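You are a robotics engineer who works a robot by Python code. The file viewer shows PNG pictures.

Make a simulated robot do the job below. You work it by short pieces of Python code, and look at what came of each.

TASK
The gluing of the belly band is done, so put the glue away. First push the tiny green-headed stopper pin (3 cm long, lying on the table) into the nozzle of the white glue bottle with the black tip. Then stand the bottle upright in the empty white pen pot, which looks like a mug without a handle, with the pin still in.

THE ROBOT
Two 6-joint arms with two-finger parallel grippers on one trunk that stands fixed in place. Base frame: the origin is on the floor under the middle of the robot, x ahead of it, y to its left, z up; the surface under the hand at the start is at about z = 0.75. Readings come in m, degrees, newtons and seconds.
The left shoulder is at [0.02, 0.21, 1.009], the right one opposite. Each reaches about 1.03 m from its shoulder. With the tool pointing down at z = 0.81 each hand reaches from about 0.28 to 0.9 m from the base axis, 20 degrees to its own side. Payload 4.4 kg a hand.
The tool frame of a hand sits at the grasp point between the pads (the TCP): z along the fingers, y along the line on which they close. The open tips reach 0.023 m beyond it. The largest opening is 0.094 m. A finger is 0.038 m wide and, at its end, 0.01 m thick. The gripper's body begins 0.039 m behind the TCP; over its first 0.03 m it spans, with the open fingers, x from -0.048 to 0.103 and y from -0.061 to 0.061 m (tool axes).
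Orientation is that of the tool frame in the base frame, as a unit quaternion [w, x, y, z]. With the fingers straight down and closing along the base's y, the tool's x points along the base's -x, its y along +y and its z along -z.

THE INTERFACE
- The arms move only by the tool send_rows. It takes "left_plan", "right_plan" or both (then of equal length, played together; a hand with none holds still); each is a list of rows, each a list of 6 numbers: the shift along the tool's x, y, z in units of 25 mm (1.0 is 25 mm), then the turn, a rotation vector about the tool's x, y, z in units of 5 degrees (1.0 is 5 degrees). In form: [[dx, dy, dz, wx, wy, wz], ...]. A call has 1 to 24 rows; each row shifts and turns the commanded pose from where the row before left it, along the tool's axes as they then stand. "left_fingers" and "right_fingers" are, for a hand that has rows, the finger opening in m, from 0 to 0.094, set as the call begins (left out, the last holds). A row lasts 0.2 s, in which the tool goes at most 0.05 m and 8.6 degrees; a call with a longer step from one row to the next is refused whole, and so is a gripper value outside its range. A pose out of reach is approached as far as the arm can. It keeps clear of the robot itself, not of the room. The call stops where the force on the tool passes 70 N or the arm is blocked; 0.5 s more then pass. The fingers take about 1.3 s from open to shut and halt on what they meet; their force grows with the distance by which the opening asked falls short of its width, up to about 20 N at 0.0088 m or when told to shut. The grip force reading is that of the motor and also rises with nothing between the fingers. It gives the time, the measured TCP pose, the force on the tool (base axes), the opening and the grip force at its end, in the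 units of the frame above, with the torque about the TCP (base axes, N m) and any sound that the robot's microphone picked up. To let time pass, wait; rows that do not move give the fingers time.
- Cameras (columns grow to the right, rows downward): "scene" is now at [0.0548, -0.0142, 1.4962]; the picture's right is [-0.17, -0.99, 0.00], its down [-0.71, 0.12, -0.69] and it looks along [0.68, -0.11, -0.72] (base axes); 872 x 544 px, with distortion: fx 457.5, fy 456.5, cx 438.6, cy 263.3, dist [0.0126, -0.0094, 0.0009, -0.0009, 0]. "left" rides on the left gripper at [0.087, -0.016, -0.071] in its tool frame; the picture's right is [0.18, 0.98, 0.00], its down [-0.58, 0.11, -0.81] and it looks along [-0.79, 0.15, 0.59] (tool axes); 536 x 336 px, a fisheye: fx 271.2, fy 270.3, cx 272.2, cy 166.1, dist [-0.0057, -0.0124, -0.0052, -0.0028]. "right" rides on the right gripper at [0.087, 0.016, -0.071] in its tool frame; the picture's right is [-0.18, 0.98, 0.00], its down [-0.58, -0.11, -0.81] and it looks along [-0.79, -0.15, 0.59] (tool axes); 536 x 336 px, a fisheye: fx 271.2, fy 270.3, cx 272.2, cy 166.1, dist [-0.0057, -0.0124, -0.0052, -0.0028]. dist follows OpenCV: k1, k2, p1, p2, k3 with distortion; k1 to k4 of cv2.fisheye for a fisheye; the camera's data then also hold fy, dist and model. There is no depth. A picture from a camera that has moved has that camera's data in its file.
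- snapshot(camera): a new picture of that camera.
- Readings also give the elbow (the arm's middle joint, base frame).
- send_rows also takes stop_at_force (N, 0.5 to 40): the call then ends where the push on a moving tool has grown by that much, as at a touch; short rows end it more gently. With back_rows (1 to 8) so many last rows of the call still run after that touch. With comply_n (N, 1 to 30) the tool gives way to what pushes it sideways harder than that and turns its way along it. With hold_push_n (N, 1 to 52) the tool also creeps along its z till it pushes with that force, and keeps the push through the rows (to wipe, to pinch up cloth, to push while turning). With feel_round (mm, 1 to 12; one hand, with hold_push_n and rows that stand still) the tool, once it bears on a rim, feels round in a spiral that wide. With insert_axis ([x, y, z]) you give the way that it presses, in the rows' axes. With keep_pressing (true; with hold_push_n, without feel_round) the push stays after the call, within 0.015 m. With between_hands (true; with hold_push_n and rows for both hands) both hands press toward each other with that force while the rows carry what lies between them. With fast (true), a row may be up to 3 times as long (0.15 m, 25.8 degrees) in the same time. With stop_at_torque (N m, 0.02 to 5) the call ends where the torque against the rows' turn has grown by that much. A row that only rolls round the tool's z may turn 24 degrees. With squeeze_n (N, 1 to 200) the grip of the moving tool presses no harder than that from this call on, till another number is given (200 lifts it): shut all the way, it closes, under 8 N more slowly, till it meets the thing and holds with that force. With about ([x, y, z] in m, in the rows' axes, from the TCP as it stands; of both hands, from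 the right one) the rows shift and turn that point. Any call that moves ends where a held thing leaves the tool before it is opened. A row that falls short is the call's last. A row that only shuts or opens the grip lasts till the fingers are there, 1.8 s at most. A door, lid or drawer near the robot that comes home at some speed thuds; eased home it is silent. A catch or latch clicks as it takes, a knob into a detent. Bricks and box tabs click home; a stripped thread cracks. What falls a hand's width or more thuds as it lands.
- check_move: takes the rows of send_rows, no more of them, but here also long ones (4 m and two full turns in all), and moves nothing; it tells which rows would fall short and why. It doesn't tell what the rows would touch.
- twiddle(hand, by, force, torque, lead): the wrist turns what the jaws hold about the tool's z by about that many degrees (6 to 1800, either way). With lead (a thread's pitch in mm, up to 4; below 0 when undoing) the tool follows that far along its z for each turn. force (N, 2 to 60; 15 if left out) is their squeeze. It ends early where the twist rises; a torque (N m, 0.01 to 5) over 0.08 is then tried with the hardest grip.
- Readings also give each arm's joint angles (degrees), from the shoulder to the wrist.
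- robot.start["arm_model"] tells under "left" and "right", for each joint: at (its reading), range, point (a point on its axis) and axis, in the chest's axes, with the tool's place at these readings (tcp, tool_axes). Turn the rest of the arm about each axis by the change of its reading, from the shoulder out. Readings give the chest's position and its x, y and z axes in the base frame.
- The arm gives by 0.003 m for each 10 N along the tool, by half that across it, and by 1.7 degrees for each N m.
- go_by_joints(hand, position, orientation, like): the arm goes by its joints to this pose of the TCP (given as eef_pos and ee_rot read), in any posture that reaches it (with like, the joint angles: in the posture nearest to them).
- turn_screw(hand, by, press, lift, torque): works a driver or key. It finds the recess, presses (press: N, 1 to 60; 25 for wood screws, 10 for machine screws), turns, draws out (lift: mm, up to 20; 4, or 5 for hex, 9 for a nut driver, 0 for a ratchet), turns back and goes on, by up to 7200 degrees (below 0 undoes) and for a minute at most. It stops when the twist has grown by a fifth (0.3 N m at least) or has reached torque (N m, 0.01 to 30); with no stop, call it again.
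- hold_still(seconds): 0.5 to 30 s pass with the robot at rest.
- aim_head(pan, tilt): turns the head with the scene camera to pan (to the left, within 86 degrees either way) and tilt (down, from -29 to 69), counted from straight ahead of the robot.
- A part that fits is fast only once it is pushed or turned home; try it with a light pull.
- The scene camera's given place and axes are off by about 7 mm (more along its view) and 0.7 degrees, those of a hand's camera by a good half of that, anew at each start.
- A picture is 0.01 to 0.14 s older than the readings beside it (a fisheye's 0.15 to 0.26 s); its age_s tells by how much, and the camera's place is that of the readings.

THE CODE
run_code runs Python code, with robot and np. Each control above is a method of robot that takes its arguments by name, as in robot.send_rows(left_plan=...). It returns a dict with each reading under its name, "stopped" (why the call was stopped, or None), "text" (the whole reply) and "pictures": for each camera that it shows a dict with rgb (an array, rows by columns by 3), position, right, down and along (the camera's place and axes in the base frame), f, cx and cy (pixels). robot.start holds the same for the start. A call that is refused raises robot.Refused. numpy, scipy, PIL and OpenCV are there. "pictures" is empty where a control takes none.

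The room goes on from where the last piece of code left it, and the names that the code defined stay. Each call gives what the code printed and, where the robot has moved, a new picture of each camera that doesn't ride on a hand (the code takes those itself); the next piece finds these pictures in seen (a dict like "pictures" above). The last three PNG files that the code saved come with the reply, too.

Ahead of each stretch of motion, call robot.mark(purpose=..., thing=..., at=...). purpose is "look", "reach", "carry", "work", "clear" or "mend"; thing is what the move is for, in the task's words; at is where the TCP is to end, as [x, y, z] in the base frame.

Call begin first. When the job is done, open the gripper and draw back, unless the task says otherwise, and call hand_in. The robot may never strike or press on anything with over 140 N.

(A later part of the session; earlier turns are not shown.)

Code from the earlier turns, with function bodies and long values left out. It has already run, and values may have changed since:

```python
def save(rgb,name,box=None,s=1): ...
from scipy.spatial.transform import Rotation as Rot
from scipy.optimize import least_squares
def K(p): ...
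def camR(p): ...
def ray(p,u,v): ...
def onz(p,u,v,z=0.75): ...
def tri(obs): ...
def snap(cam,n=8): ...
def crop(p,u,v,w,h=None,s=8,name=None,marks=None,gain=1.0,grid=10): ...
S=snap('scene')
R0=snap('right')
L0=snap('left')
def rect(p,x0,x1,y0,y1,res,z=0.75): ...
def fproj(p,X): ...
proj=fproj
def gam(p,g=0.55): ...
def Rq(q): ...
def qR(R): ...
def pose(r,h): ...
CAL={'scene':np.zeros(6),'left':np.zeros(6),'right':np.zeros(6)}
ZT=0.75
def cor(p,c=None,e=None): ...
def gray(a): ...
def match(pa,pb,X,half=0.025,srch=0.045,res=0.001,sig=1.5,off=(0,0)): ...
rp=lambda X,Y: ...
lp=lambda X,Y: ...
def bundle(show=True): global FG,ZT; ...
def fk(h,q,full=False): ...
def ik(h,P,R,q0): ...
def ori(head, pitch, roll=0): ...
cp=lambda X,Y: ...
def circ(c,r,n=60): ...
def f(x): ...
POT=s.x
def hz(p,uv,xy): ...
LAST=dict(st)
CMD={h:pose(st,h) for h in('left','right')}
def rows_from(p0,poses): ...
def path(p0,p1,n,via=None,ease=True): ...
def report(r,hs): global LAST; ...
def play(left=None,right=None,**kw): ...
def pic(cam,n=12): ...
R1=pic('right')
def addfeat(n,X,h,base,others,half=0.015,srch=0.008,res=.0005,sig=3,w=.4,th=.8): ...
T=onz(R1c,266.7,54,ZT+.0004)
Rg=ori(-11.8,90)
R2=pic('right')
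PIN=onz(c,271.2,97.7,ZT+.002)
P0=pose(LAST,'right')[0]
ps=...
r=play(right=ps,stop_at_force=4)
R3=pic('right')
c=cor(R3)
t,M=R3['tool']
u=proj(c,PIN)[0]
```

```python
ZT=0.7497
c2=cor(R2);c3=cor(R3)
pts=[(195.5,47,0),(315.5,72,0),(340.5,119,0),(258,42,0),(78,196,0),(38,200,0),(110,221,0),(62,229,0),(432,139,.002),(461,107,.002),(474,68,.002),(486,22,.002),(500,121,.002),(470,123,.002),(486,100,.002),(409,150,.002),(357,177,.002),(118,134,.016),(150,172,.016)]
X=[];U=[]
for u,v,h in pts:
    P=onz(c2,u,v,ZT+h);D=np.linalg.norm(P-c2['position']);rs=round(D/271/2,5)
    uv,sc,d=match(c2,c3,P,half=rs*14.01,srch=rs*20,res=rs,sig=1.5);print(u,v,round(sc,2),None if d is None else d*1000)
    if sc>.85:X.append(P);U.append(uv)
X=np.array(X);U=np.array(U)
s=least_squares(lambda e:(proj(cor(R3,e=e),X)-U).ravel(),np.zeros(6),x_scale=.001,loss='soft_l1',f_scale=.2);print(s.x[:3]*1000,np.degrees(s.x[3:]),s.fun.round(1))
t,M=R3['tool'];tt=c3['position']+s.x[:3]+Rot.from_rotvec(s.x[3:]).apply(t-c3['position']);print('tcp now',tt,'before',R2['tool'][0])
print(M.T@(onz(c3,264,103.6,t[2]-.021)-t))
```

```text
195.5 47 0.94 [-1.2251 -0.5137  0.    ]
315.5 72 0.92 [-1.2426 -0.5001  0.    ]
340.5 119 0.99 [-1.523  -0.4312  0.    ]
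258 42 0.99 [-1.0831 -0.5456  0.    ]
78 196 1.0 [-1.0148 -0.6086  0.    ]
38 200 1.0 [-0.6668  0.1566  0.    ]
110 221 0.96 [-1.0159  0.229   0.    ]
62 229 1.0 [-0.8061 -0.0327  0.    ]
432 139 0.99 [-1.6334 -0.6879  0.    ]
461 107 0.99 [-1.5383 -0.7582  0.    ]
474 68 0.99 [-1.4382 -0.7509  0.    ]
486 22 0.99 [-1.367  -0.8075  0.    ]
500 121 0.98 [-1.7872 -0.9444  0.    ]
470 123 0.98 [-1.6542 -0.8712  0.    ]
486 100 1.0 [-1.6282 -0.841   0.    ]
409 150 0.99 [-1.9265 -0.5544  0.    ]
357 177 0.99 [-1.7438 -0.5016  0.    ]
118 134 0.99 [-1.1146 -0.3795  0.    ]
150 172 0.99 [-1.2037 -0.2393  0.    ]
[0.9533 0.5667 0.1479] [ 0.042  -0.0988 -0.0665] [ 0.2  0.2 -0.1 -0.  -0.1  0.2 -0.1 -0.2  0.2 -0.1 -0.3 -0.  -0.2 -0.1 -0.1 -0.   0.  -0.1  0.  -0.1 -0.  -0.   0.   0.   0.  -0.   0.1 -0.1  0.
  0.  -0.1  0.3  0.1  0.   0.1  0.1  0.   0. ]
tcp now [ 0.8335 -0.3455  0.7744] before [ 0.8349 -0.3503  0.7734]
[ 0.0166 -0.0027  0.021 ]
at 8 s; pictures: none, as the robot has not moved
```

```python
P0=pose(LAST,'right')[0];CMD['right']=(P0,Rg)
P1=P0+Rg@[.0016,-.0007,.0016]
r=play(right=[(P0+Rg@[.0016,-.0007,.0006],Rg),(P1,Rg),(P1,Rg),(P1,Rg)])
R4=pic('right');crop(gam(R4,.7),270,85,110,s=9,name='b.png')
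def relpose(Rn):
    cn=cor(Rn);X=[];U=[]
    for u,v,h in pts:
        if (u,v)==(258,42):continue
        P=onz(c2,u,v,ZT+h);D=np.linalg.norm(P-c2['position']);rs=round(D/271/2,5)
        uv,sc,d=match(c2,cn,P,half=rs*14.01,srch=rs*20,res=rs,sig=1.5)
        if sc>.85:X.append(P);U.append(uv)
    X=np.array(X);U=np.array(U)
    s=least_squares(lambda e:(proj(cor(Rn,e=e),X)-U).ravel(),np.zeros(6),x_scale=.001,loss='soft_l1',f_scale=.2)
    t,M=Rn['tool'];return cn['position']+s.x[:3]+Rot.from_rotvec(s.x[3:]).apply(t-cn['position'])
print(relpose(R4))
```

```text
t 8.5 stopped None ["right joints allow a turn about the tool's z of: [150.0, -180.0]"]
right [ 0.8311 -0.3459  0.7735] err mm [0.31 0.46 1.  ] deg [ 0.23 -0.02  0.09] F [2.1, -0.3, 4.2] M [-0.05, -0.02, 0.08] open 0.0124 grip 0.0 q [5.8, 73.5, 0.0, 42.6, -22.2, 63.6, 15.9]
[ 0.8314 -0.3471  0.7725]
at 9 s; pictures: scene, b.png
```

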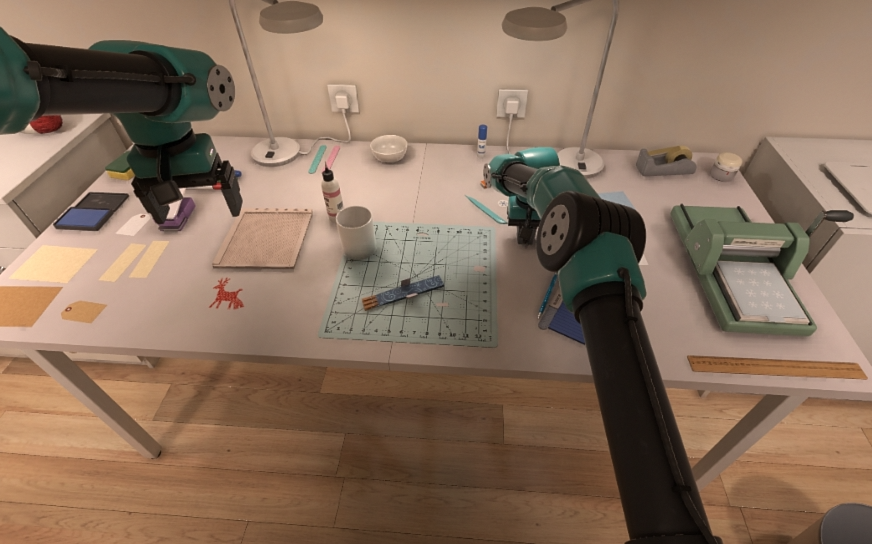

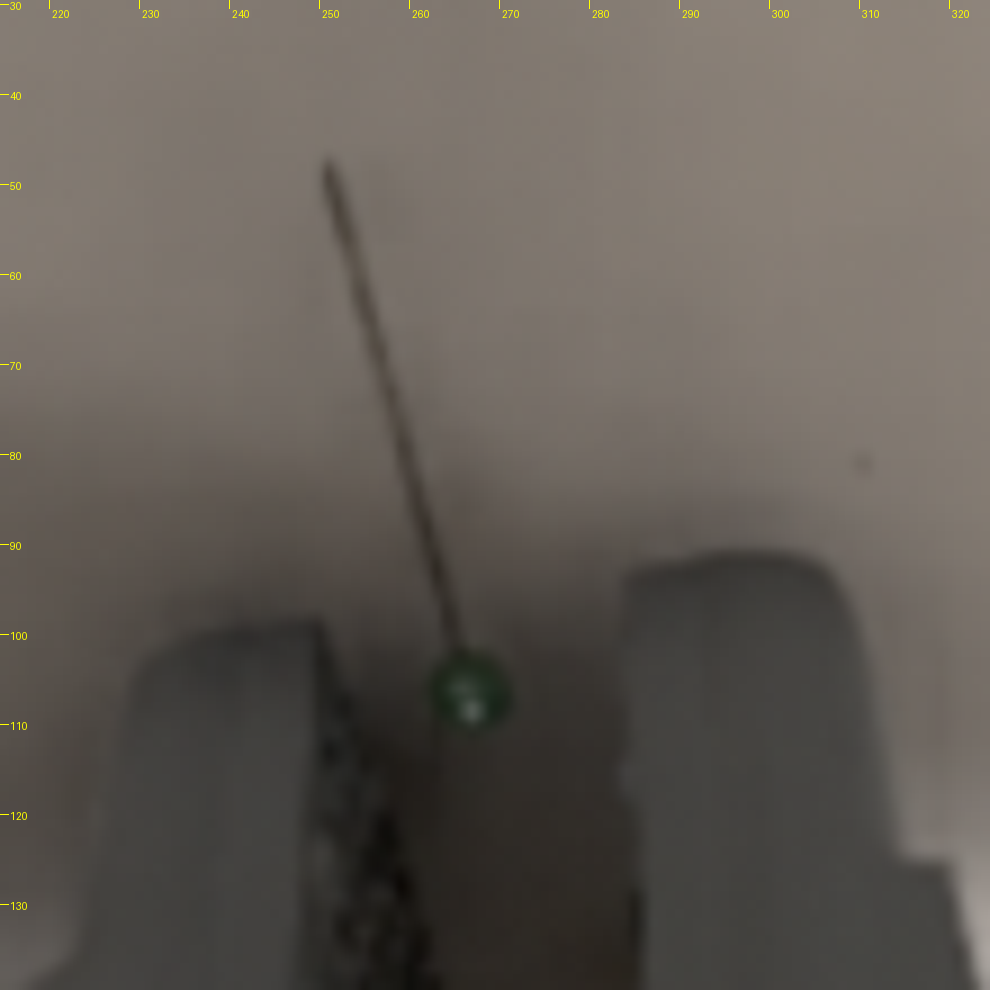

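```python
P1=CMD['right'][0]+[0,0,.0003]
r=play(right=[(P1,Rg)]*3,right_fingers=0.0)
R5=pic('right');crop(gam(R5,.7),270,85,110,s=9,name='b.png')
```

```text
t 9.5 stopped None ["right joints allow a turn about the tool's z of: [150.0, -180.0]"]
right [ 0.8315 -0.3471  0.7732] err mm [ 0.71 -0.74  0.4 ] deg [ 0.    0.   -0.02] F [-2.1, -1.8, 6.5] M [-0.09, -0.02, -0.08] open 0.0029 grip 20.2 q [5.9, 73.5, 0.0, 42.6, -22.4, 63.7, 16.0]
at 10 s; pictures: scene, b.png
```

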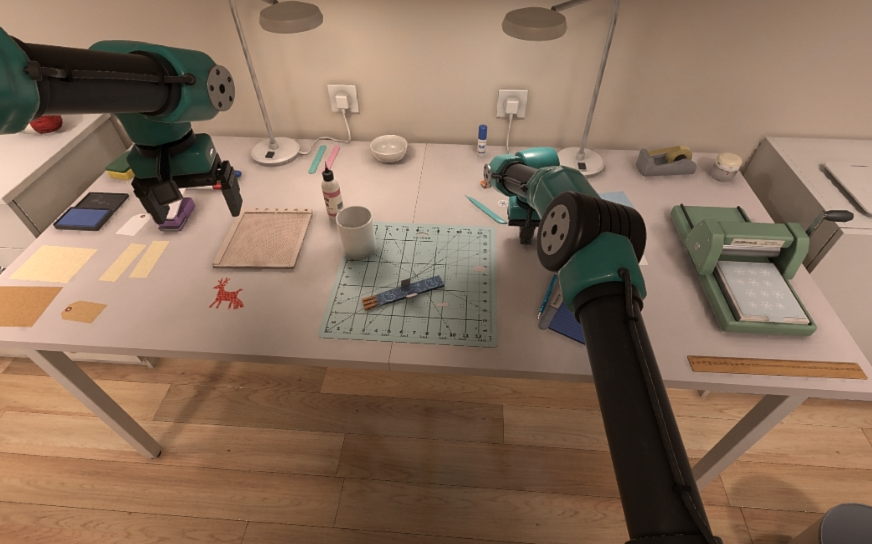

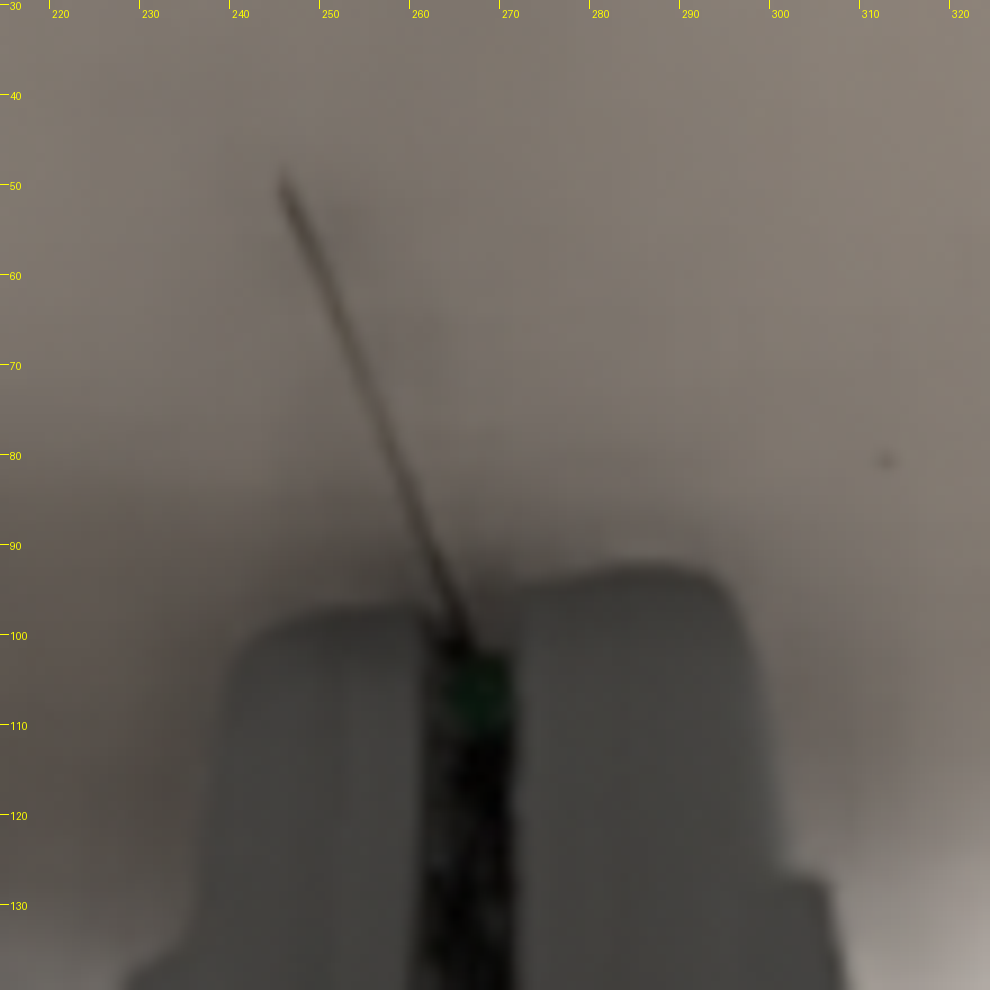

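```python
P1=CMD['right'][0]+[-.03,.01,.10]
robot.mark(purpose='carry',thing='green-headed stopper pin',at=P1.tolist())
P0=CMD['right'][0]
r=play(right=[(P0+[0,0,.004],Rg),(P0+[0,0,.014],Rg),(P0+[-.003,.001,.033],Rg),(P0+[-.01,.004,.058],Rg),(P0+[-.02,.007,.082],Rg),(P1,Rg)])
R6=pic('right');crop(gam(R6,.7),270,85,110,s=9,name='b.png')
```

```text
t 11.1 stopped None ["right joints allow a turn about the tool's z of: [150.0, -190.0]"]
right [ 0.7998 -0.3366  0.8735] err mm [-0.99 -0.24  0.7 ] deg [ 0.22 -0.14 -0.13] F [-0.4, -0.6, 0.1] M [0.03, 0.01, 0.05] open 0.0026 grip 19.8 q [3.0, 60.2, 0.0, 58.0, -22.5, 62.6, 19.4]
at 11 s; pictures: scene, b.png
```

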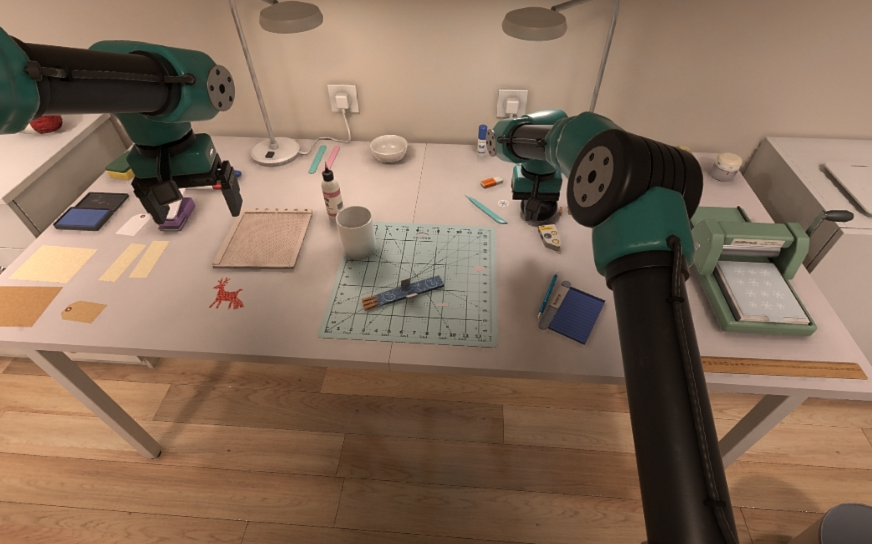

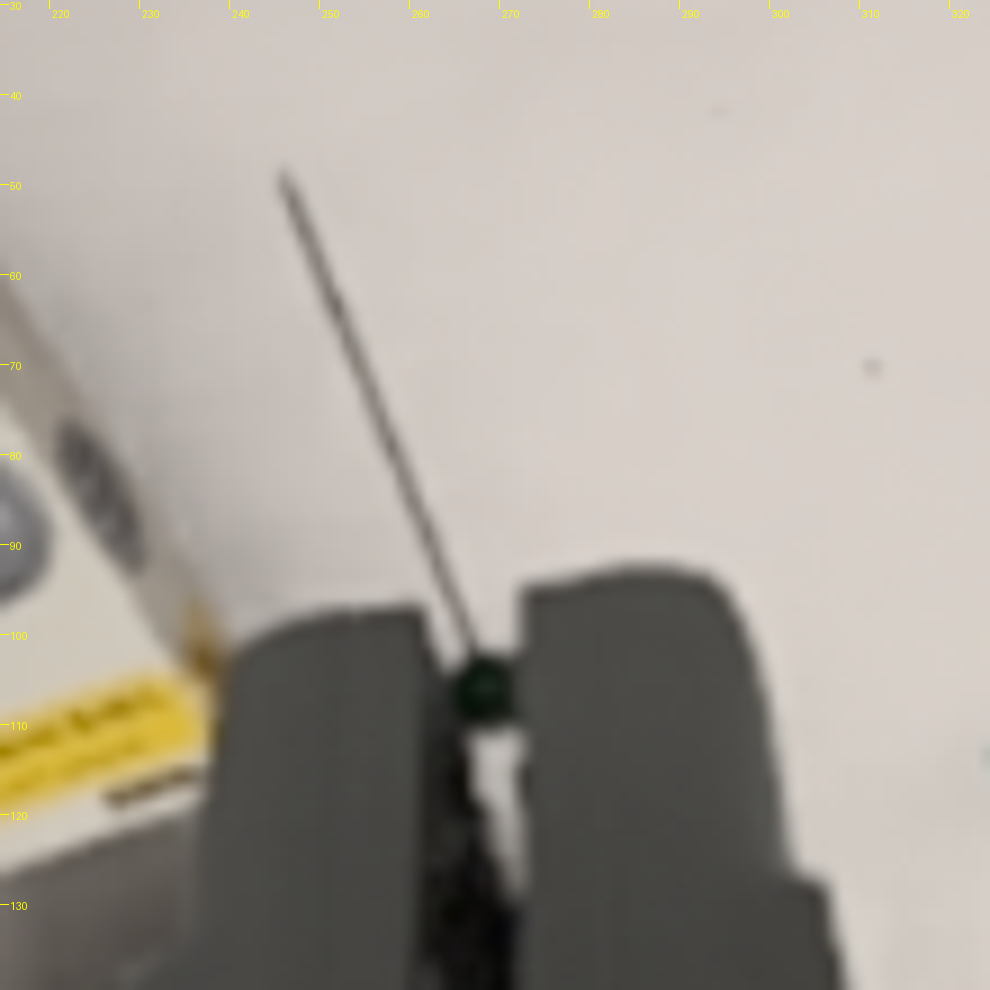

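```python
import inspect
def toolcam(p):
    c=cor(p);t,M=p['tool'];q=dict(c);q['position']=M.T@(c['position']-t)
    for k in('right','down','along'):q[k]=M.T@c[k]
    return q
for p in (R0,R1,R2,R3,R4,R6):
    q=toolcam(p);print(q['position'],q['along'])
RT=toolcam(R0);LT=toolcam(L0)
Ht=onz(RT,268.2,106.1,.021);Tt=onz(RT,245.6,48.2,.0226);print(Ht,Tt,np.linalg.norm(Tt-Ht),(Tt-Ht)/np.linalg.norm(Tt-Ht))
Sc=cor(S);print(onz(Sc,*cp(292,535),.7475),onz(Sc,*cp(292,535),ZT))
BOT=np.array([.990,.098,ZT])
RL=ori(-30,8);PLg=BOT+[0,0,.135]-RL@[0,0,.011];PLp=PLg-RL@[0,0,.075]+[0,0,.005]
q0=np.array(LAST['left_joint angles']);q1,e=ik('left',PLp,RL,[-2,77,0,53,-50,-30,20]);print(PLp,q1,e)
for s in np.linspace(0,1,11):
    P,R=fk('left',q0+(q1-q0)*s);print(P,R[:,2],'cam',P+R@[.11,-.016,-.071])
```

```text
[ 0.0876  0.0149 -0.0667] [-0.7893 -0.1447  0.5967]
[ 0.0861  0.0132 -0.0644] [-0.789  -0.1457  0.5969]
[ 0.087   0.0148 -0.0665] [-0.7874 -0.1474  0.5985]
[ 0.0862  0.0136 -0.0642] [-0.7877 -0.1476  0.5982]
[ 0.0861  0.015  -0.0659] [-0.7884 -0.1477  0.5972]
[ 0.0874  0.0139 -0.0651] [-0.789  -0.1447  0.5972]
[ 0.0138 -0.0002  0.021 ] [ 0.0421 -0.003   0.0226] 0.02849186447664845 [ 0.9936 -0.0982  0.0562]
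[0.9921 0.0999 0.7475] [0.9894 0.0995 0.7497]
[0.9162 0.1406 0.9017] [ -0.5901  65.1169   0.      75.457  -40.6967 -38.7925   7.6007] 3.3910808192460376e-13
[0.6434 0.249  1.0864] [ 0.     -0.0014 -1.    ] cam [0.5333 0.2332 1.1574]
[0.688  0.2402 1.0601] [ 0.1403 -0.034  -0.9895] cam [0.5686 0.2303 1.1152]
[0.7303 0.2308 1.0359] [ 0.2759 -0.0714 -0.9585] cam [0.6041 0.2271 1.0739]
[0.7697 0.2207 1.0138] [ 0.4035 -0.1142 -0.9078] cam [0.6394 0.2235 1.0337]
[0.8054 0.21   0.9936] [ 0.5199 -0.1623 -0.8386] cam [0.6739 0.219  0.9949]
[0.8369 0.1986 0.9752] [ 0.6224 -0.2152 -0.7525] cam [0.707  0.2136 0.9578]
[0.8637 0.1868 0.9584] [ 0.7084 -0.2718 -0.6513] cam [0.7384 0.2071 0.9226]
[0.8853 0.1747 0.9429] [ 0.7761 -0.3304 -0.5371] cam [0.7672 0.1994 0.8894]
[0.9013 0.1627 0.9285] [ 0.824  -0.3889 -0.412 ] cam [0.7932 0.1904 0.8583]
[0.9117 0.1512 0.9149] [ 0.8512 -0.4447 -0.2786] cam [0.8156 0.1804 0.8294]
[0.9162 0.1406 0.9017] [ 0.8576 -0.4951 -0.1392] cam [0.8341 0.1695 0.8026]
at 11 s; pictures: none, as the robot has not moved
```

```python
robot.mark(purpose='reach',thing='white glue bottle',at=PLg.tolist())
r=robot.go_by_joints(hand='left',position=PLp.tolist(),orientation=qR(RL).tolist(),like=q1.tolist())
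CMD['left']=(PLp,RL);report(r,['left'])
L1=pic('left');c=cor(L1);b=BOT
def botpts(b): return np.vstack([circ(b,.021,20),circ(b+[0,0,.095],.021,20),circ(b+[0,0,.118],.012,12),circ(b+[0,0,.136],.012,12),b+[0,0,.165]])
crop(gam(L1,.8),268,168,536,336,s=3,name='a.png',grid=20,marks=proj(c,np.vstack([botpts(b),circ(POT[:3],POT[3])])))
```

```text
t 14.5 stopped None []
left [0.9165 0.1404 0.9022] err mm [ 0.25 -0.18  0.53] deg [0.08 0.12 0.09] F [-0.4, 0.0, 0.0] M [0.01, 0.01, 0.01] open 0.0945 grip 0.0 q [-0.7, 65.1, 0.0, 75.4, -40.5, -38.5, 7.5]
at 15 s; pictures: scene, a.png
```

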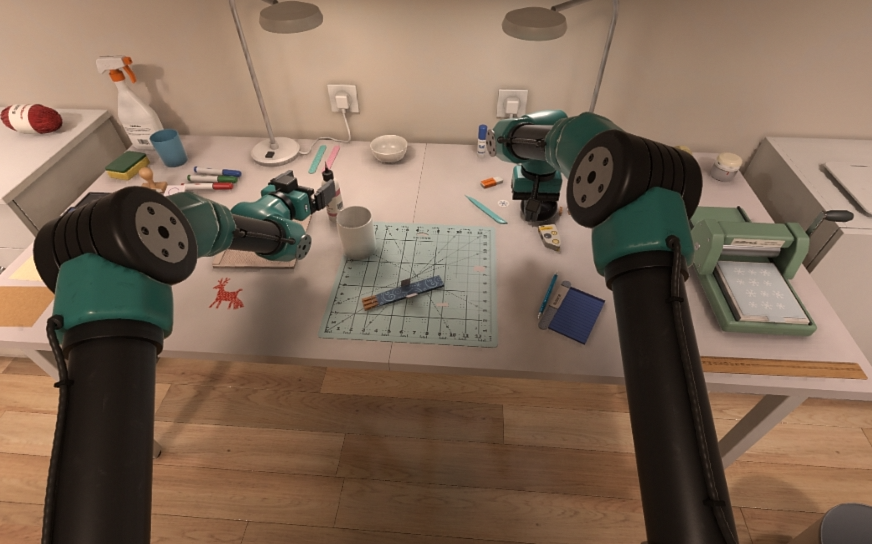

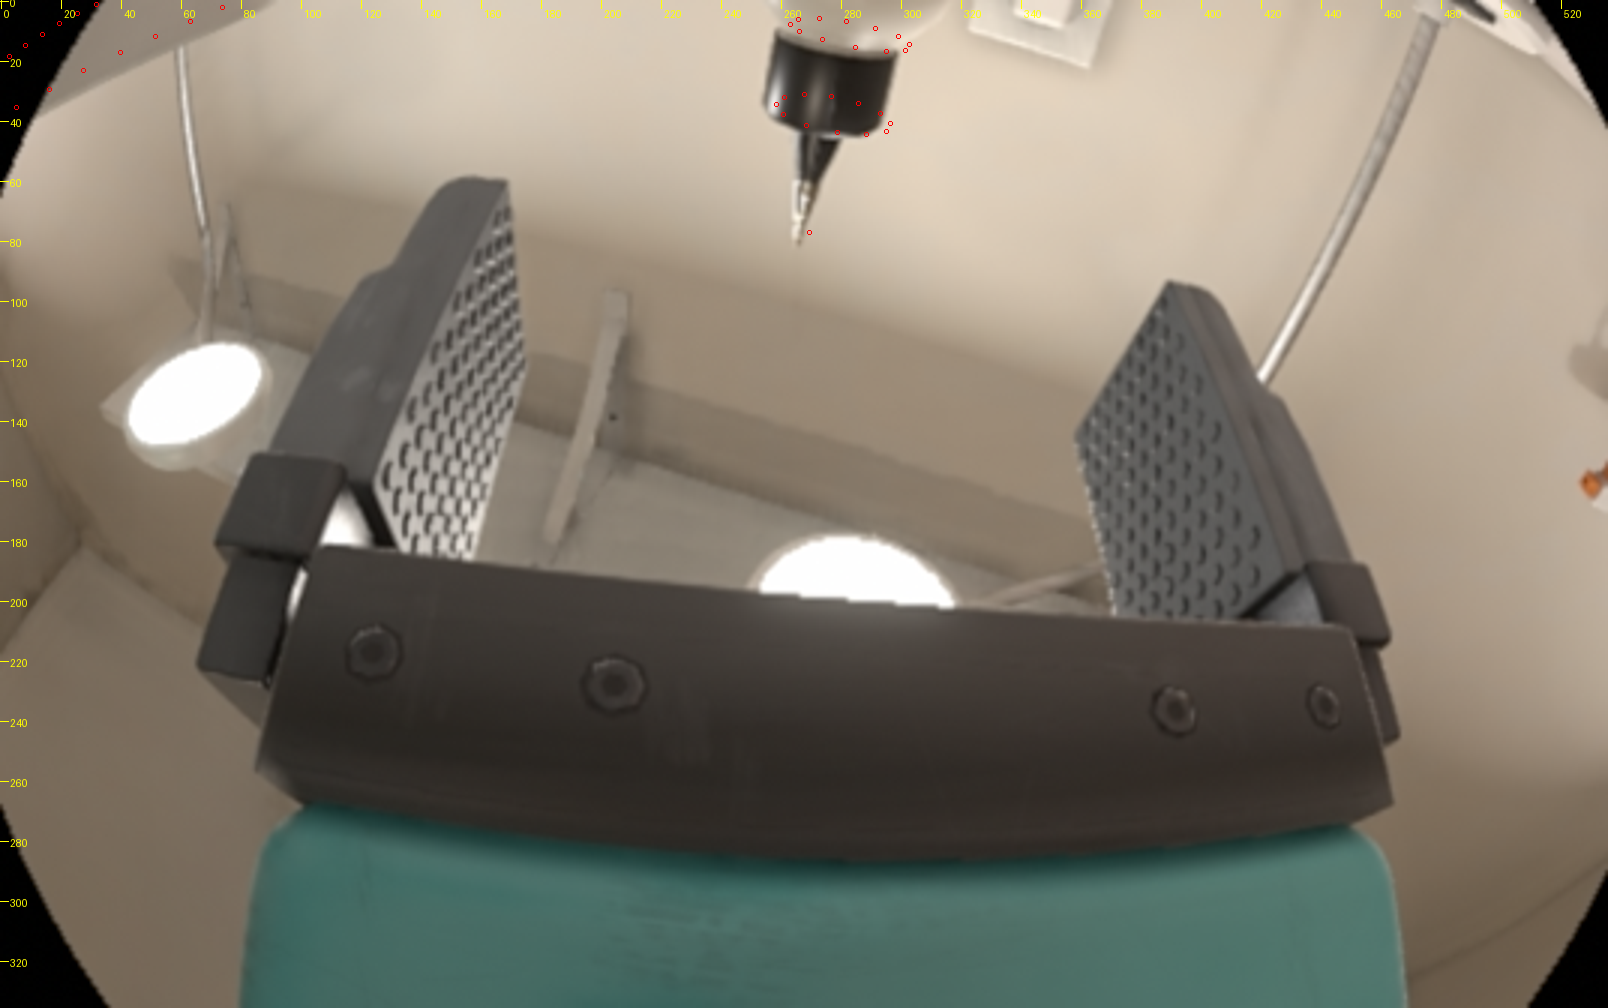

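```python
crop(gam(L1,.8),280,45,100,90,s=10,name='a.png')
X,e=tri([(c,265.3,81.5),(Sc,*cp(204,88))]);print(X,e)
for uv in[(275,45),(279,18),(277,-0)]:print(hz(c,uv,X[:2]-.0125*RL[:2,2])-[0,0,ZT])
print(np.linalg.norm(hz(c,(256,24),X[:2])-hz(c,(296.5,30),X[:2])))
S1=pic('scene');crop(S1,310,215,160,120,s=7,name='b.png',marks=proj(cor(S1),[pose(LAST,'left')[0]+RL@[a,b,.023] for a in(-.0185,.0185) for b in(-.047,.047)]))
```

```text
[0.986  0.0974 0.9168] [array([-0.1286, -0.1035]), array([-0.0475, -0.0183])]
[0.9754 0.1038 0.1359]
[0.975  0.1031 0.1194]
[0.9737 0.1004 0.1092]
0.024237839366316263
at 15 s; pictures: a.png, b.png
```

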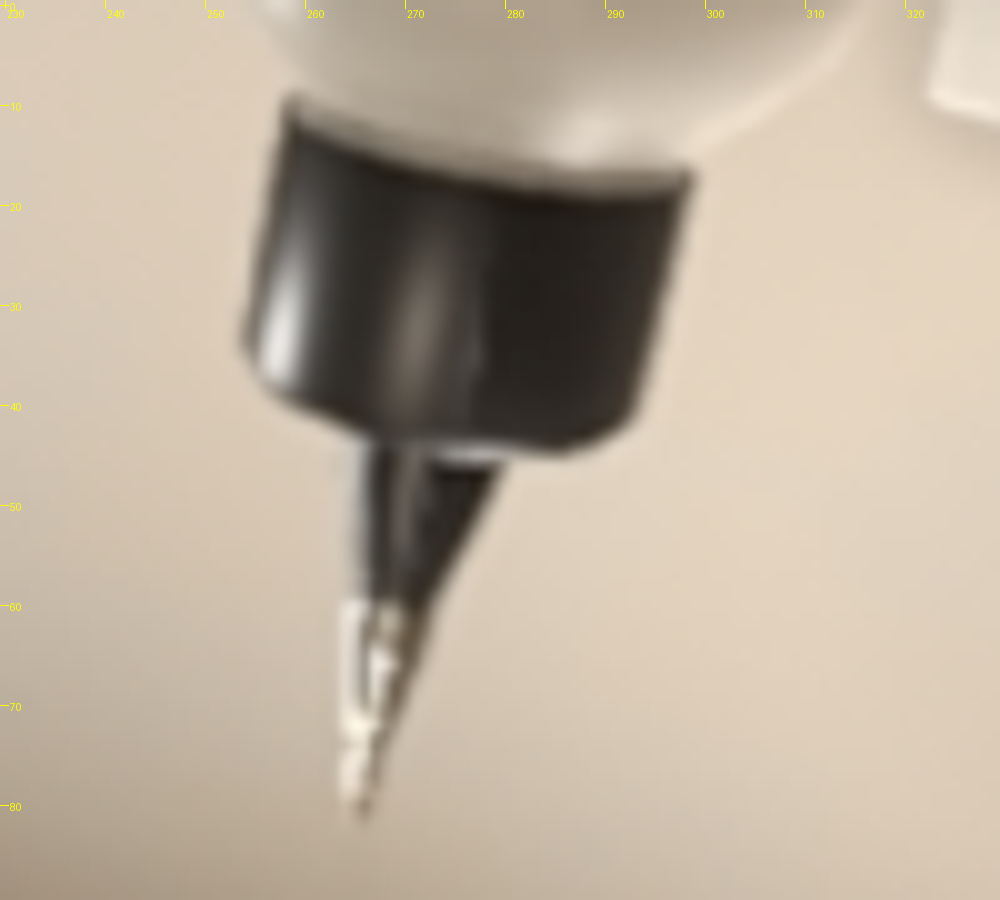

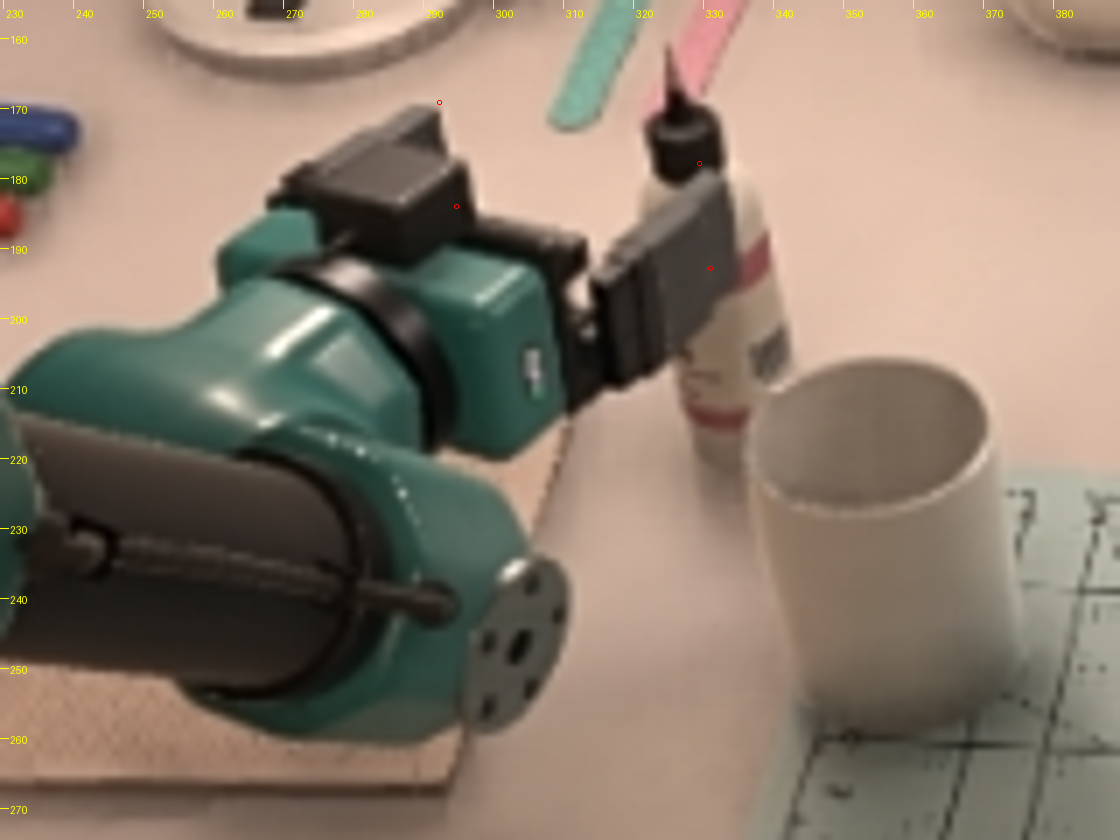

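```python
BOT=np.array([.9862,.0974,ZT]);PLg=BOT+[0,0,.137]-RL@[0,0,.012]
robot.mark(purpose='reach',thing='white glue bottle',at=PLg.tolist())
r=play(left=path(CMD['left'],(PLg,RL),7),left_fingers=0.042)
L2=pic('left');c=cor(L2)
crop(gam(L2,.8),272,120,240,220,s=5,name='a.png',grid=20,marks=proj(c,botpts(BOT)))
```

```text
t 16.4 stopped None ["left joints allow a turn about the tool's z of: [190.0, -150.0]"]
left [0.9764 0.1042 0.8888] err mm [0.49 0.86 0.43] deg [ 0.04 -0.04  0.09] F [-0.2, 0.1, -0.9] M [-0.01, 0.0, 0.0] open 0.0419 grip 0.0 q [-2.3, 75.4, 0.0, 55.8, -47.3, -31.1, 17.2]
at 16 s; pictures: scene, a.png
```

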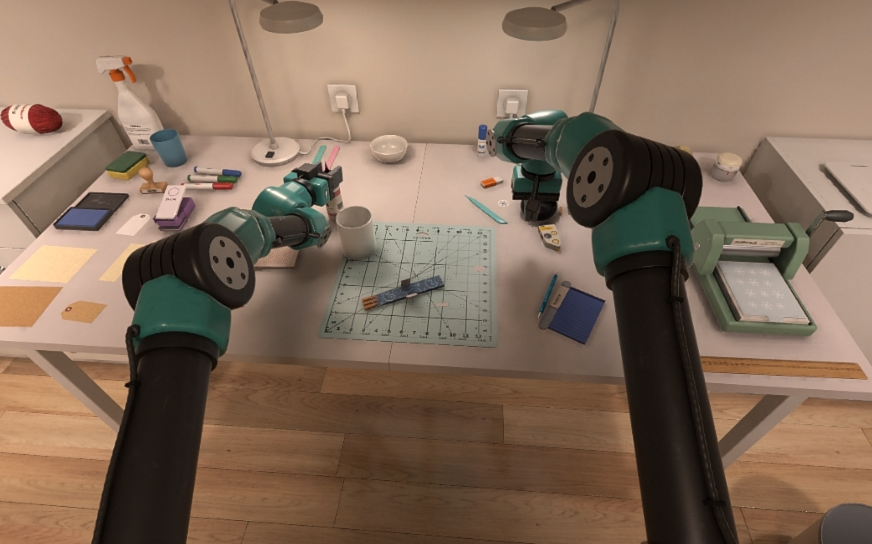

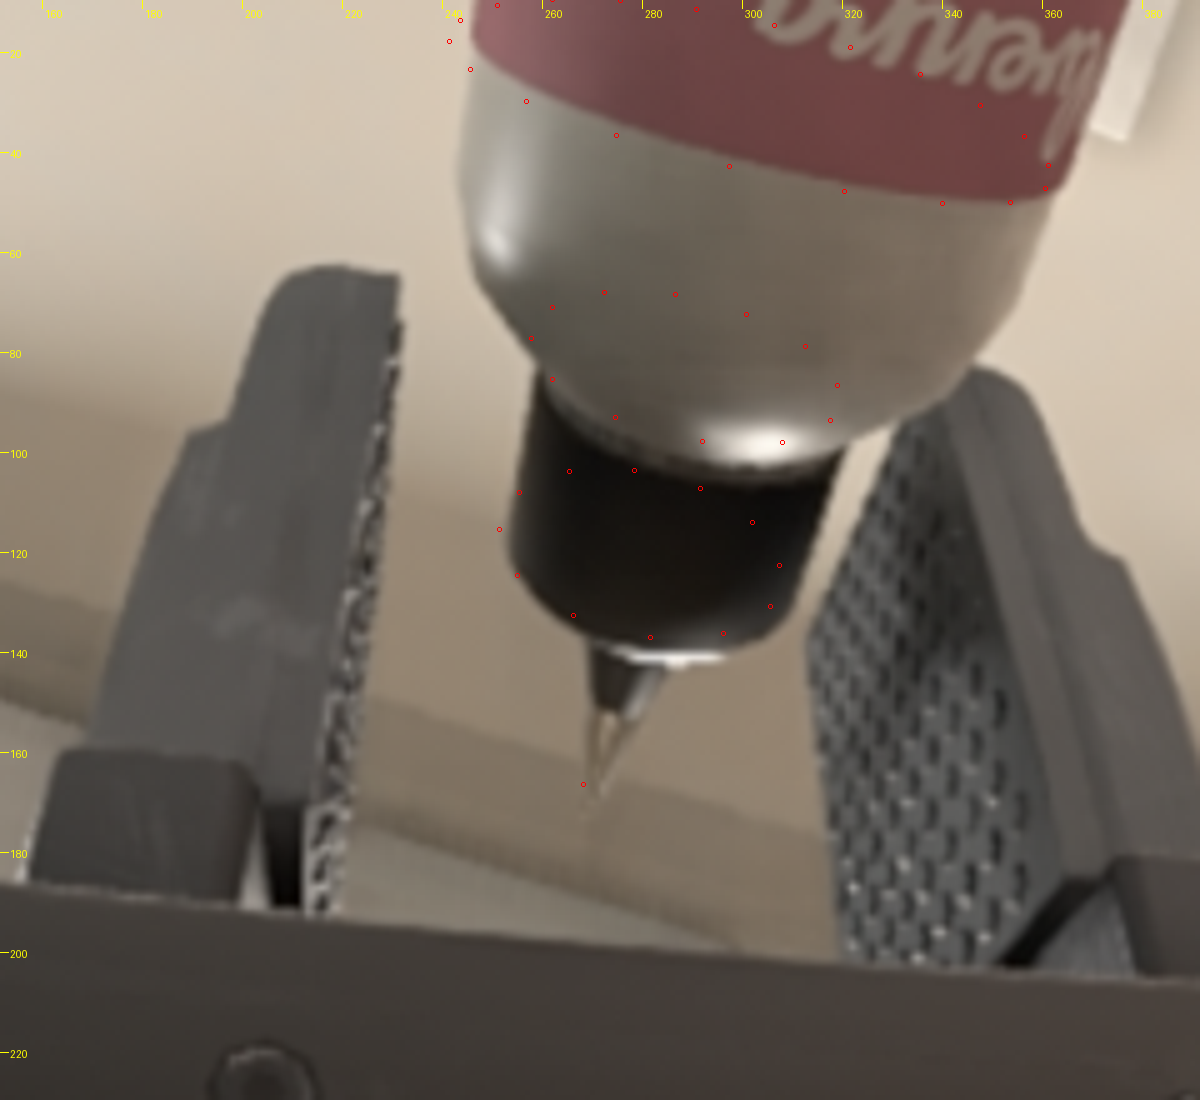

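```python
r=play(left=[CMD['left']]*2,left_fingers=0.0)
L3=pic('left');c=cor(L3)
crop(gam(L3,.8),272,120,240,220,s=5,name='a.png',grid=20,marks=proj(c,botpts(BOT)))
```

```text
t 17.3 stopped None ["left joints allow a turn about the tool's z of: [190.0, -150.0]"]
left [0.9765 0.1039 0.8889] err mm [0.59 0.56 0.53] deg [ 0.04 -0.04  0.09] F [0.8, 0.5, 0.7] M [0.02, 0.02, 0.02] open 0.0258 grip 20.3 q [-2.4, 75.4, 0.0, 55.8, -47.3, -31.1, 17.2]
at 17 s; pictures: scene, a.png
```

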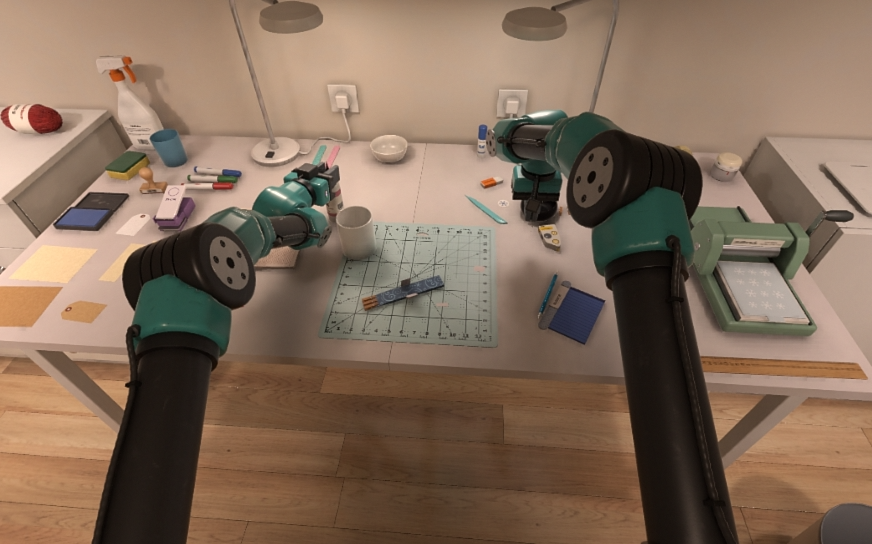

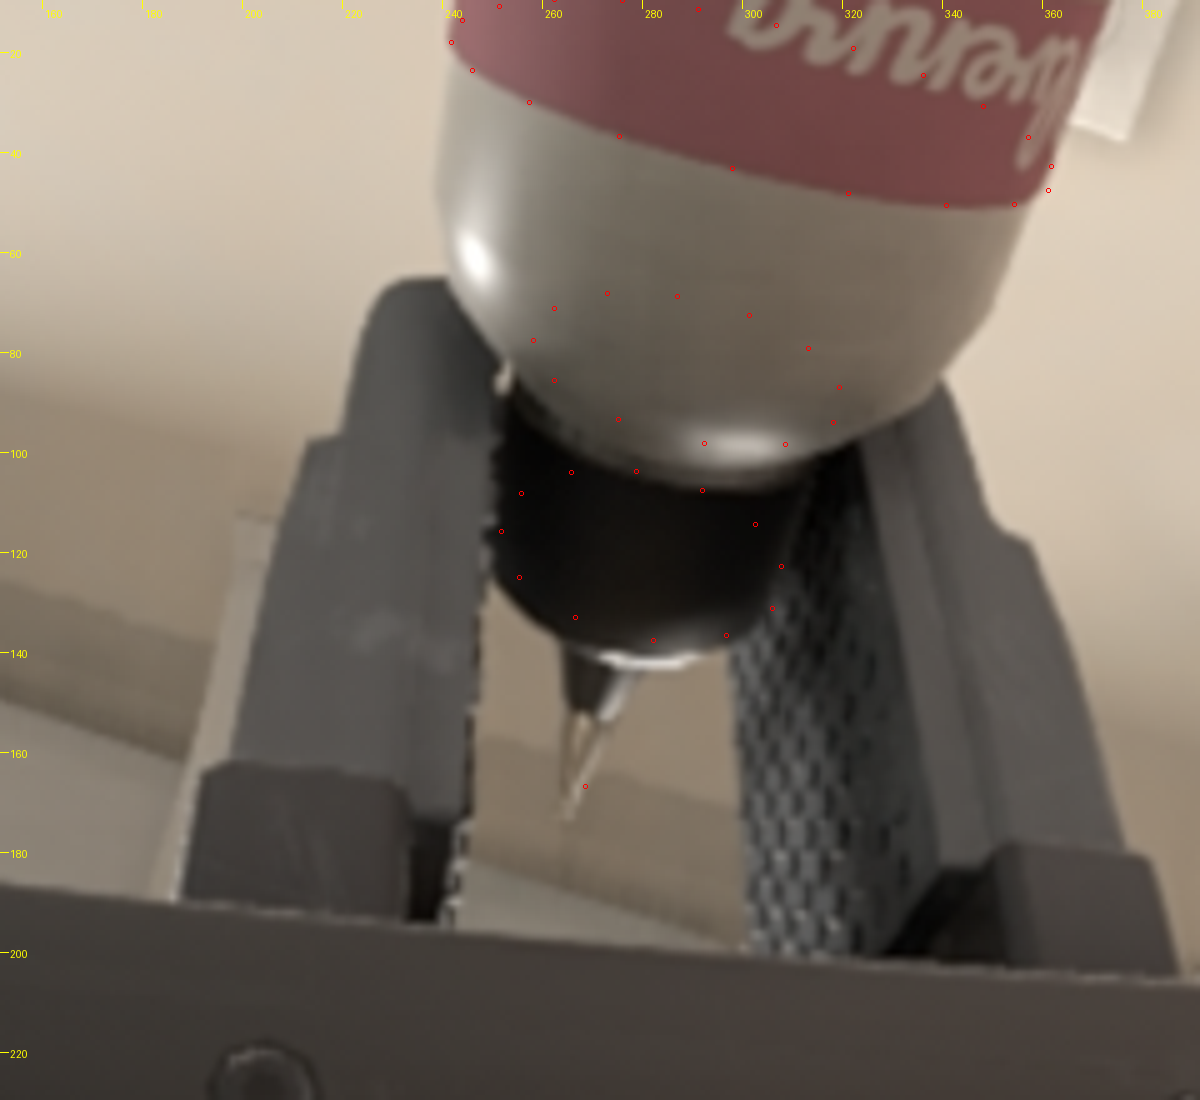

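```python
def nomcam(h):
    ps=[toolcam(p) for p in((R0,R1,R2,R3,R4,R5,R6) if h=='right' else (L0,L1,L2,L3))];q=dict(ps[0])
    for k in('position','right','down','along'):q[k]=np.mean([p[k] for p in ps],0)
    q['position']=.5*q['position']+.5*(np.array([.087,.016 if h=='right' else -.016,-.071])+CAL[h][:3]);return q
RT=nomcam('right');LT=nomcam('left')
Ht=onz(RT,268.2,106.1,.021);Tt=onz(RT,245.6,48.2,.0226);Dt=(Tt-Ht)/np.linalg.norm(Tt-Ht);print(Ht,Tt,Dt)
NL=RL.T@(BOT+[0,0,.1675]-PLg);print(NL,proj(LT,NL))
def align(a,b):
    v=np.cross(a,b);n=np.linalg.norm(v);return Rot.from_rotvec(v/n*np.arctan2(n,a@b)).as_matrix() if n>1e-9 else np.eye(3)
N=np.array([.72,0,1.04]);RLi=ori(-80,8);PLi=N-RLi@NL
RRi=ori(78,0)@align(Dt,np.array([1.,0,0]));PRi=N-RRi@Tt
PRp=PRi+[0,0,.025]-ori(78,0)@[0,0,.06]
lp_=path(CMD['left'],(PLi,RLi),16,via=[PLg+[0,0,.15],PLg+[-.03,0,.15]])
for P,R in lp_:
    b=P+R@NL-[0,0,.1675];print(b,round(np.linalg.norm(b[:2]-POT[:2])-.062,3),round(np.linalg.norm((P+R@[.1,-.016,-.07])[:2]-POT[:2])-.039,3))
print(robot.check_move(left_plan=rows_from(CMD['left'],lp_))['text'])
q0=np.array(LAST['right_joint angles']);q2,e=ik('right',PRp,RRi,[0,43,0,107,-87,-62,27]);print(PRp,q2,e)
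for s in np.linspace(0,1,11):
    P,R=fk('right',q0+(q2-q0)*s);print(P,R[:,2],'cam',P+R@[.11,.016,-.071])
```

```text
[ 0.0145 -0.0008  0.021 ] [ 0.0425 -0.0036  0.0226] [ 0.9936 -0.0979  0.0569]
[-0.0302 -0.      0.0078] [[267.1022 172.3242]]
[0.9859 0.0971 0.7657] 0.069 0.054
[0.985  0.0966 0.7844] 0.068 0.057
[0.9832 0.0959 0.8042] 0.067 0.061
[0.9799 0.0949 0.8236] 0.063 0.064
[0.9745 0.0933 0.8413] 0.057 0.066
[0.9663 0.0908 0.8566] 0.049 0.068
[0.9547 0.0872 0.8687] 0.037 0.068
[0.9392 0.0822 0.8776] 0.021 0.066
[0.9196 0.0755 0.8832] 0.0 0.064
[0.8958 0.0671 0.8859] -0.025 0.063
[0.8682 0.0571 0.8862] -0.05 0.065
[0.8379 0.0458 0.8847] -0.035 0.073
[0.8059 0.0337 0.882 ] -0.002 0.087
[0.7742 0.0214 0.8787] 0.032 0.105
[0.7448 0.0098 0.8754] 0.063 0.125
[ 0.72   -0.      0.8725] 0.09 0.144
every row is in reach
[ 0.704  -0.0785  1.1088] [  0.7938  39.3416   0.     101.6877 -96.0053 -64.9756  43.9957] 3.432624875363101e-13
[ 0.8012 -0.3369  0.8722] [ 0.0018  0.0028 -1.    ] cam [ 0.6967 -0.2989  0.9431]
[ 0.8291 -0.3437  0.8864] [ 0.2022 -0.059  -0.9776] cam [ 0.711  -0.3069  0.9324]
[ 0.8548 -0.3409  0.9071] [ 0.3953 -0.073  -0.9156] cam [ 0.7277 -0.312   0.9275]
[ 0.8754 -0.327   0.9325] [ 0.566  -0.0318 -0.8238] cam [ 0.7446 -0.3114  0.9281]
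[ 0.8882 -0.3023  0.9605] [ 0.6983  0.0646 -0.7129] cam [ 0.7591 -0.3033  0.9335]
[ 0.8902 -0.2682  0.9892] [ 0.7776  0.2081 -0.5933] cam [ 0.7683 -0.2873  0.9425]
[ 0.8794 -0.2276  1.0171] [ 0.7928  0.3837 -0.4735] cam [ 0.7695 -0.2639  0.9538]
[ 0.8546 -0.1841  1.0432] [ 0.7383  0.571  -0.3591] cam [ 0.7603 -0.235   0.9662]
[ 0.8159 -0.1421  1.067 ] [ 0.6151  0.747  -0.2525] cam [ 0.7393 -0.2038  0.9791]
[ 0.7648 -0.1057  1.0887] [ 0.432   0.8889 -0.1527] cam [ 0.7062 -0.1737  0.9921]
[ 0.704  -0.0785  1.1088] [ 0.2048  0.9771 -0.0569] cam [ 0.6621 -0.1484  1.0051]
at 17 s; pictures: scene
```

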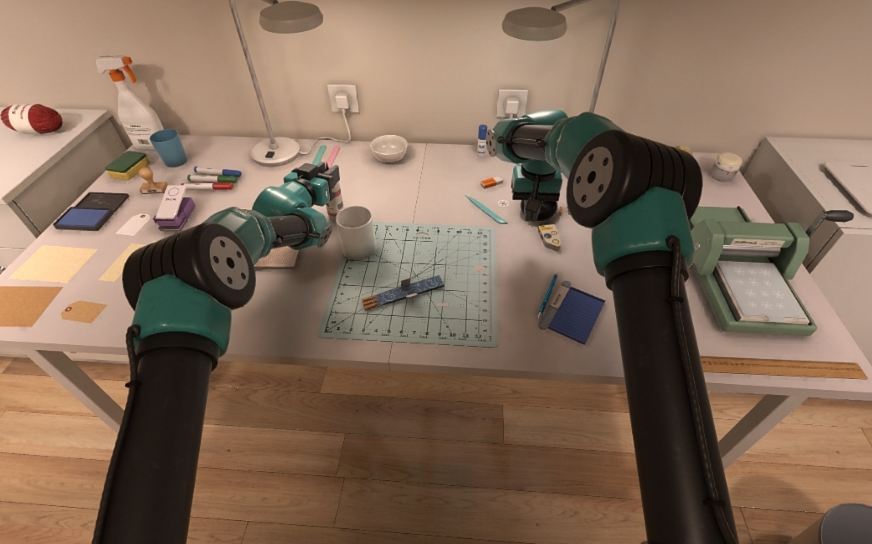

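```python
robot.mark(purpose='carry',thing='white glue bottle',at=PLi.tolist())
r=play(left=lp_)
L4=pic('left',20)
if not r['stopped'] and r['left_opening']>.02:
    robot.mark(purpose='carry',thing='green-headed stopper pin',at=PRp.tolist())
    r=robot.go_by_joints(hand='right',position=PRp.tolist(),orientation=qR(RRi).tolist(),like=q2.tolist())
    CMD['right']=(PRp,RRi);report(r,['left','right'])
L5=pic('left',20);R7=pic('right',20)
crop(gam(L5,.8),268,168,536,336,s=3,name='a.png',grid=20,marks=proj(LT,NL));crop(gam(R7,.8),268,168,536,336,s=3,name='b.png',grid=20,marks=np.vstack([proj(cor(R7),N),proj(RT,Tt)]))
```

```text
t 21.0 stopped None ["left joints allow a turn about the tool's z of: [200.0, -140.0]"]
left [0.7185 0.0112 1.0103] err mm [ 0.56 -0.5  -0.87] deg [ 0.06  0.   -0.11] F [0.0, 0.1, -0.8] M [0.02, -0.01, -0.01] open 0.025 grip 19.9 q [-2.5, 49.1, 0.0, 99.6, -94.2, -59.6, 32.0]
Traceback (most recent call last):
  File "code25", line 7, in <module>
    r=robot.go_by_joints(hand='right',position=PRp.tolist(),orientation=qR(RRi).tolist(),like=q2.tolist())
Refused: it found no way there; nothing moved
at 21 s; pictures: scene
```

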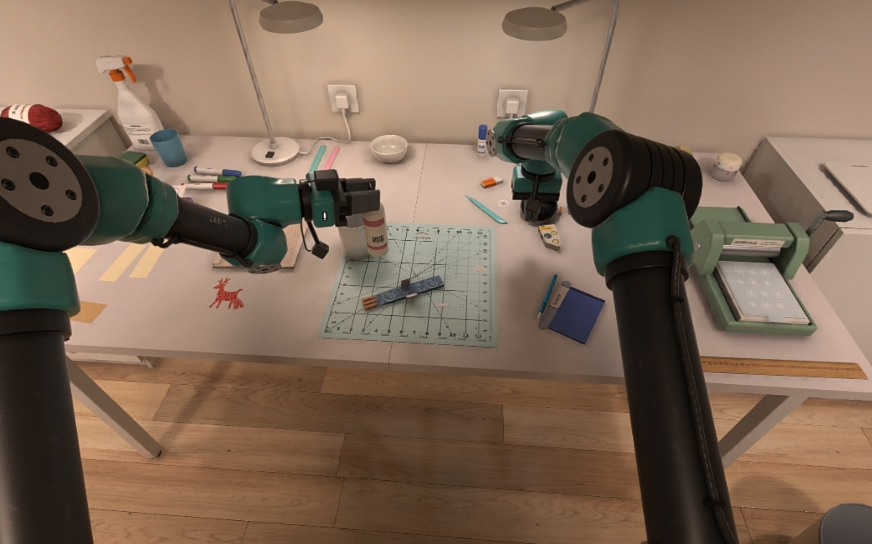

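```python
qs,_=ik('right',*CMD['right'],q0)
t=np.arange(1,23)/22;t=.6*t+.4*(3*t**2-2*t**3)
rp_=[fk('right',qs+(q2-qs)*s) for s in t];rp_=[(P,Rot.from_matrix(R).as_matrix()) for P,R in rp_];rp_[-1]=(PRp,RRi)
rows=np.array(rows_from(CMD['right'],rp_));print(np.linalg.norm(rows[:,:3],axis=1)*25,np.linalg.norm(rows[:,3:],axis=1)*5)
print(robot.check_move(right_plan=rows_from(CMD['right'],rp_+[(PRi+[0,0,.006],RRi),(PRi-[0,0,.025],RRi)]))['text'])
crop(gam(L4,.8),268,168,536,336,s=3,name='a.png',grid=20,marks=proj(LT,NL))
```

```text
[ 9.4839 10.9759 12.3778 13.7274 15.0741 16.4726 17.971  19.597  21.3454 23.1743 25.0078 26.7461 28.2784 29.4951 30.2989 30.6123 30.3823 29.5817
 28.2071 26.276  23.8205 20.8815] [3.7014 4.2477 4.7362 5.1703 5.5543 5.8924 6.1888 6.4465 6.6674 6.8516 6.9974 7.1011 7.1577 7.161  7.104  6.9797 6.7816 6.5039 6.1419 5.692  5.1521
 4.5213]
every row is in reach
at 21 s; pictures: scene, a.png
```

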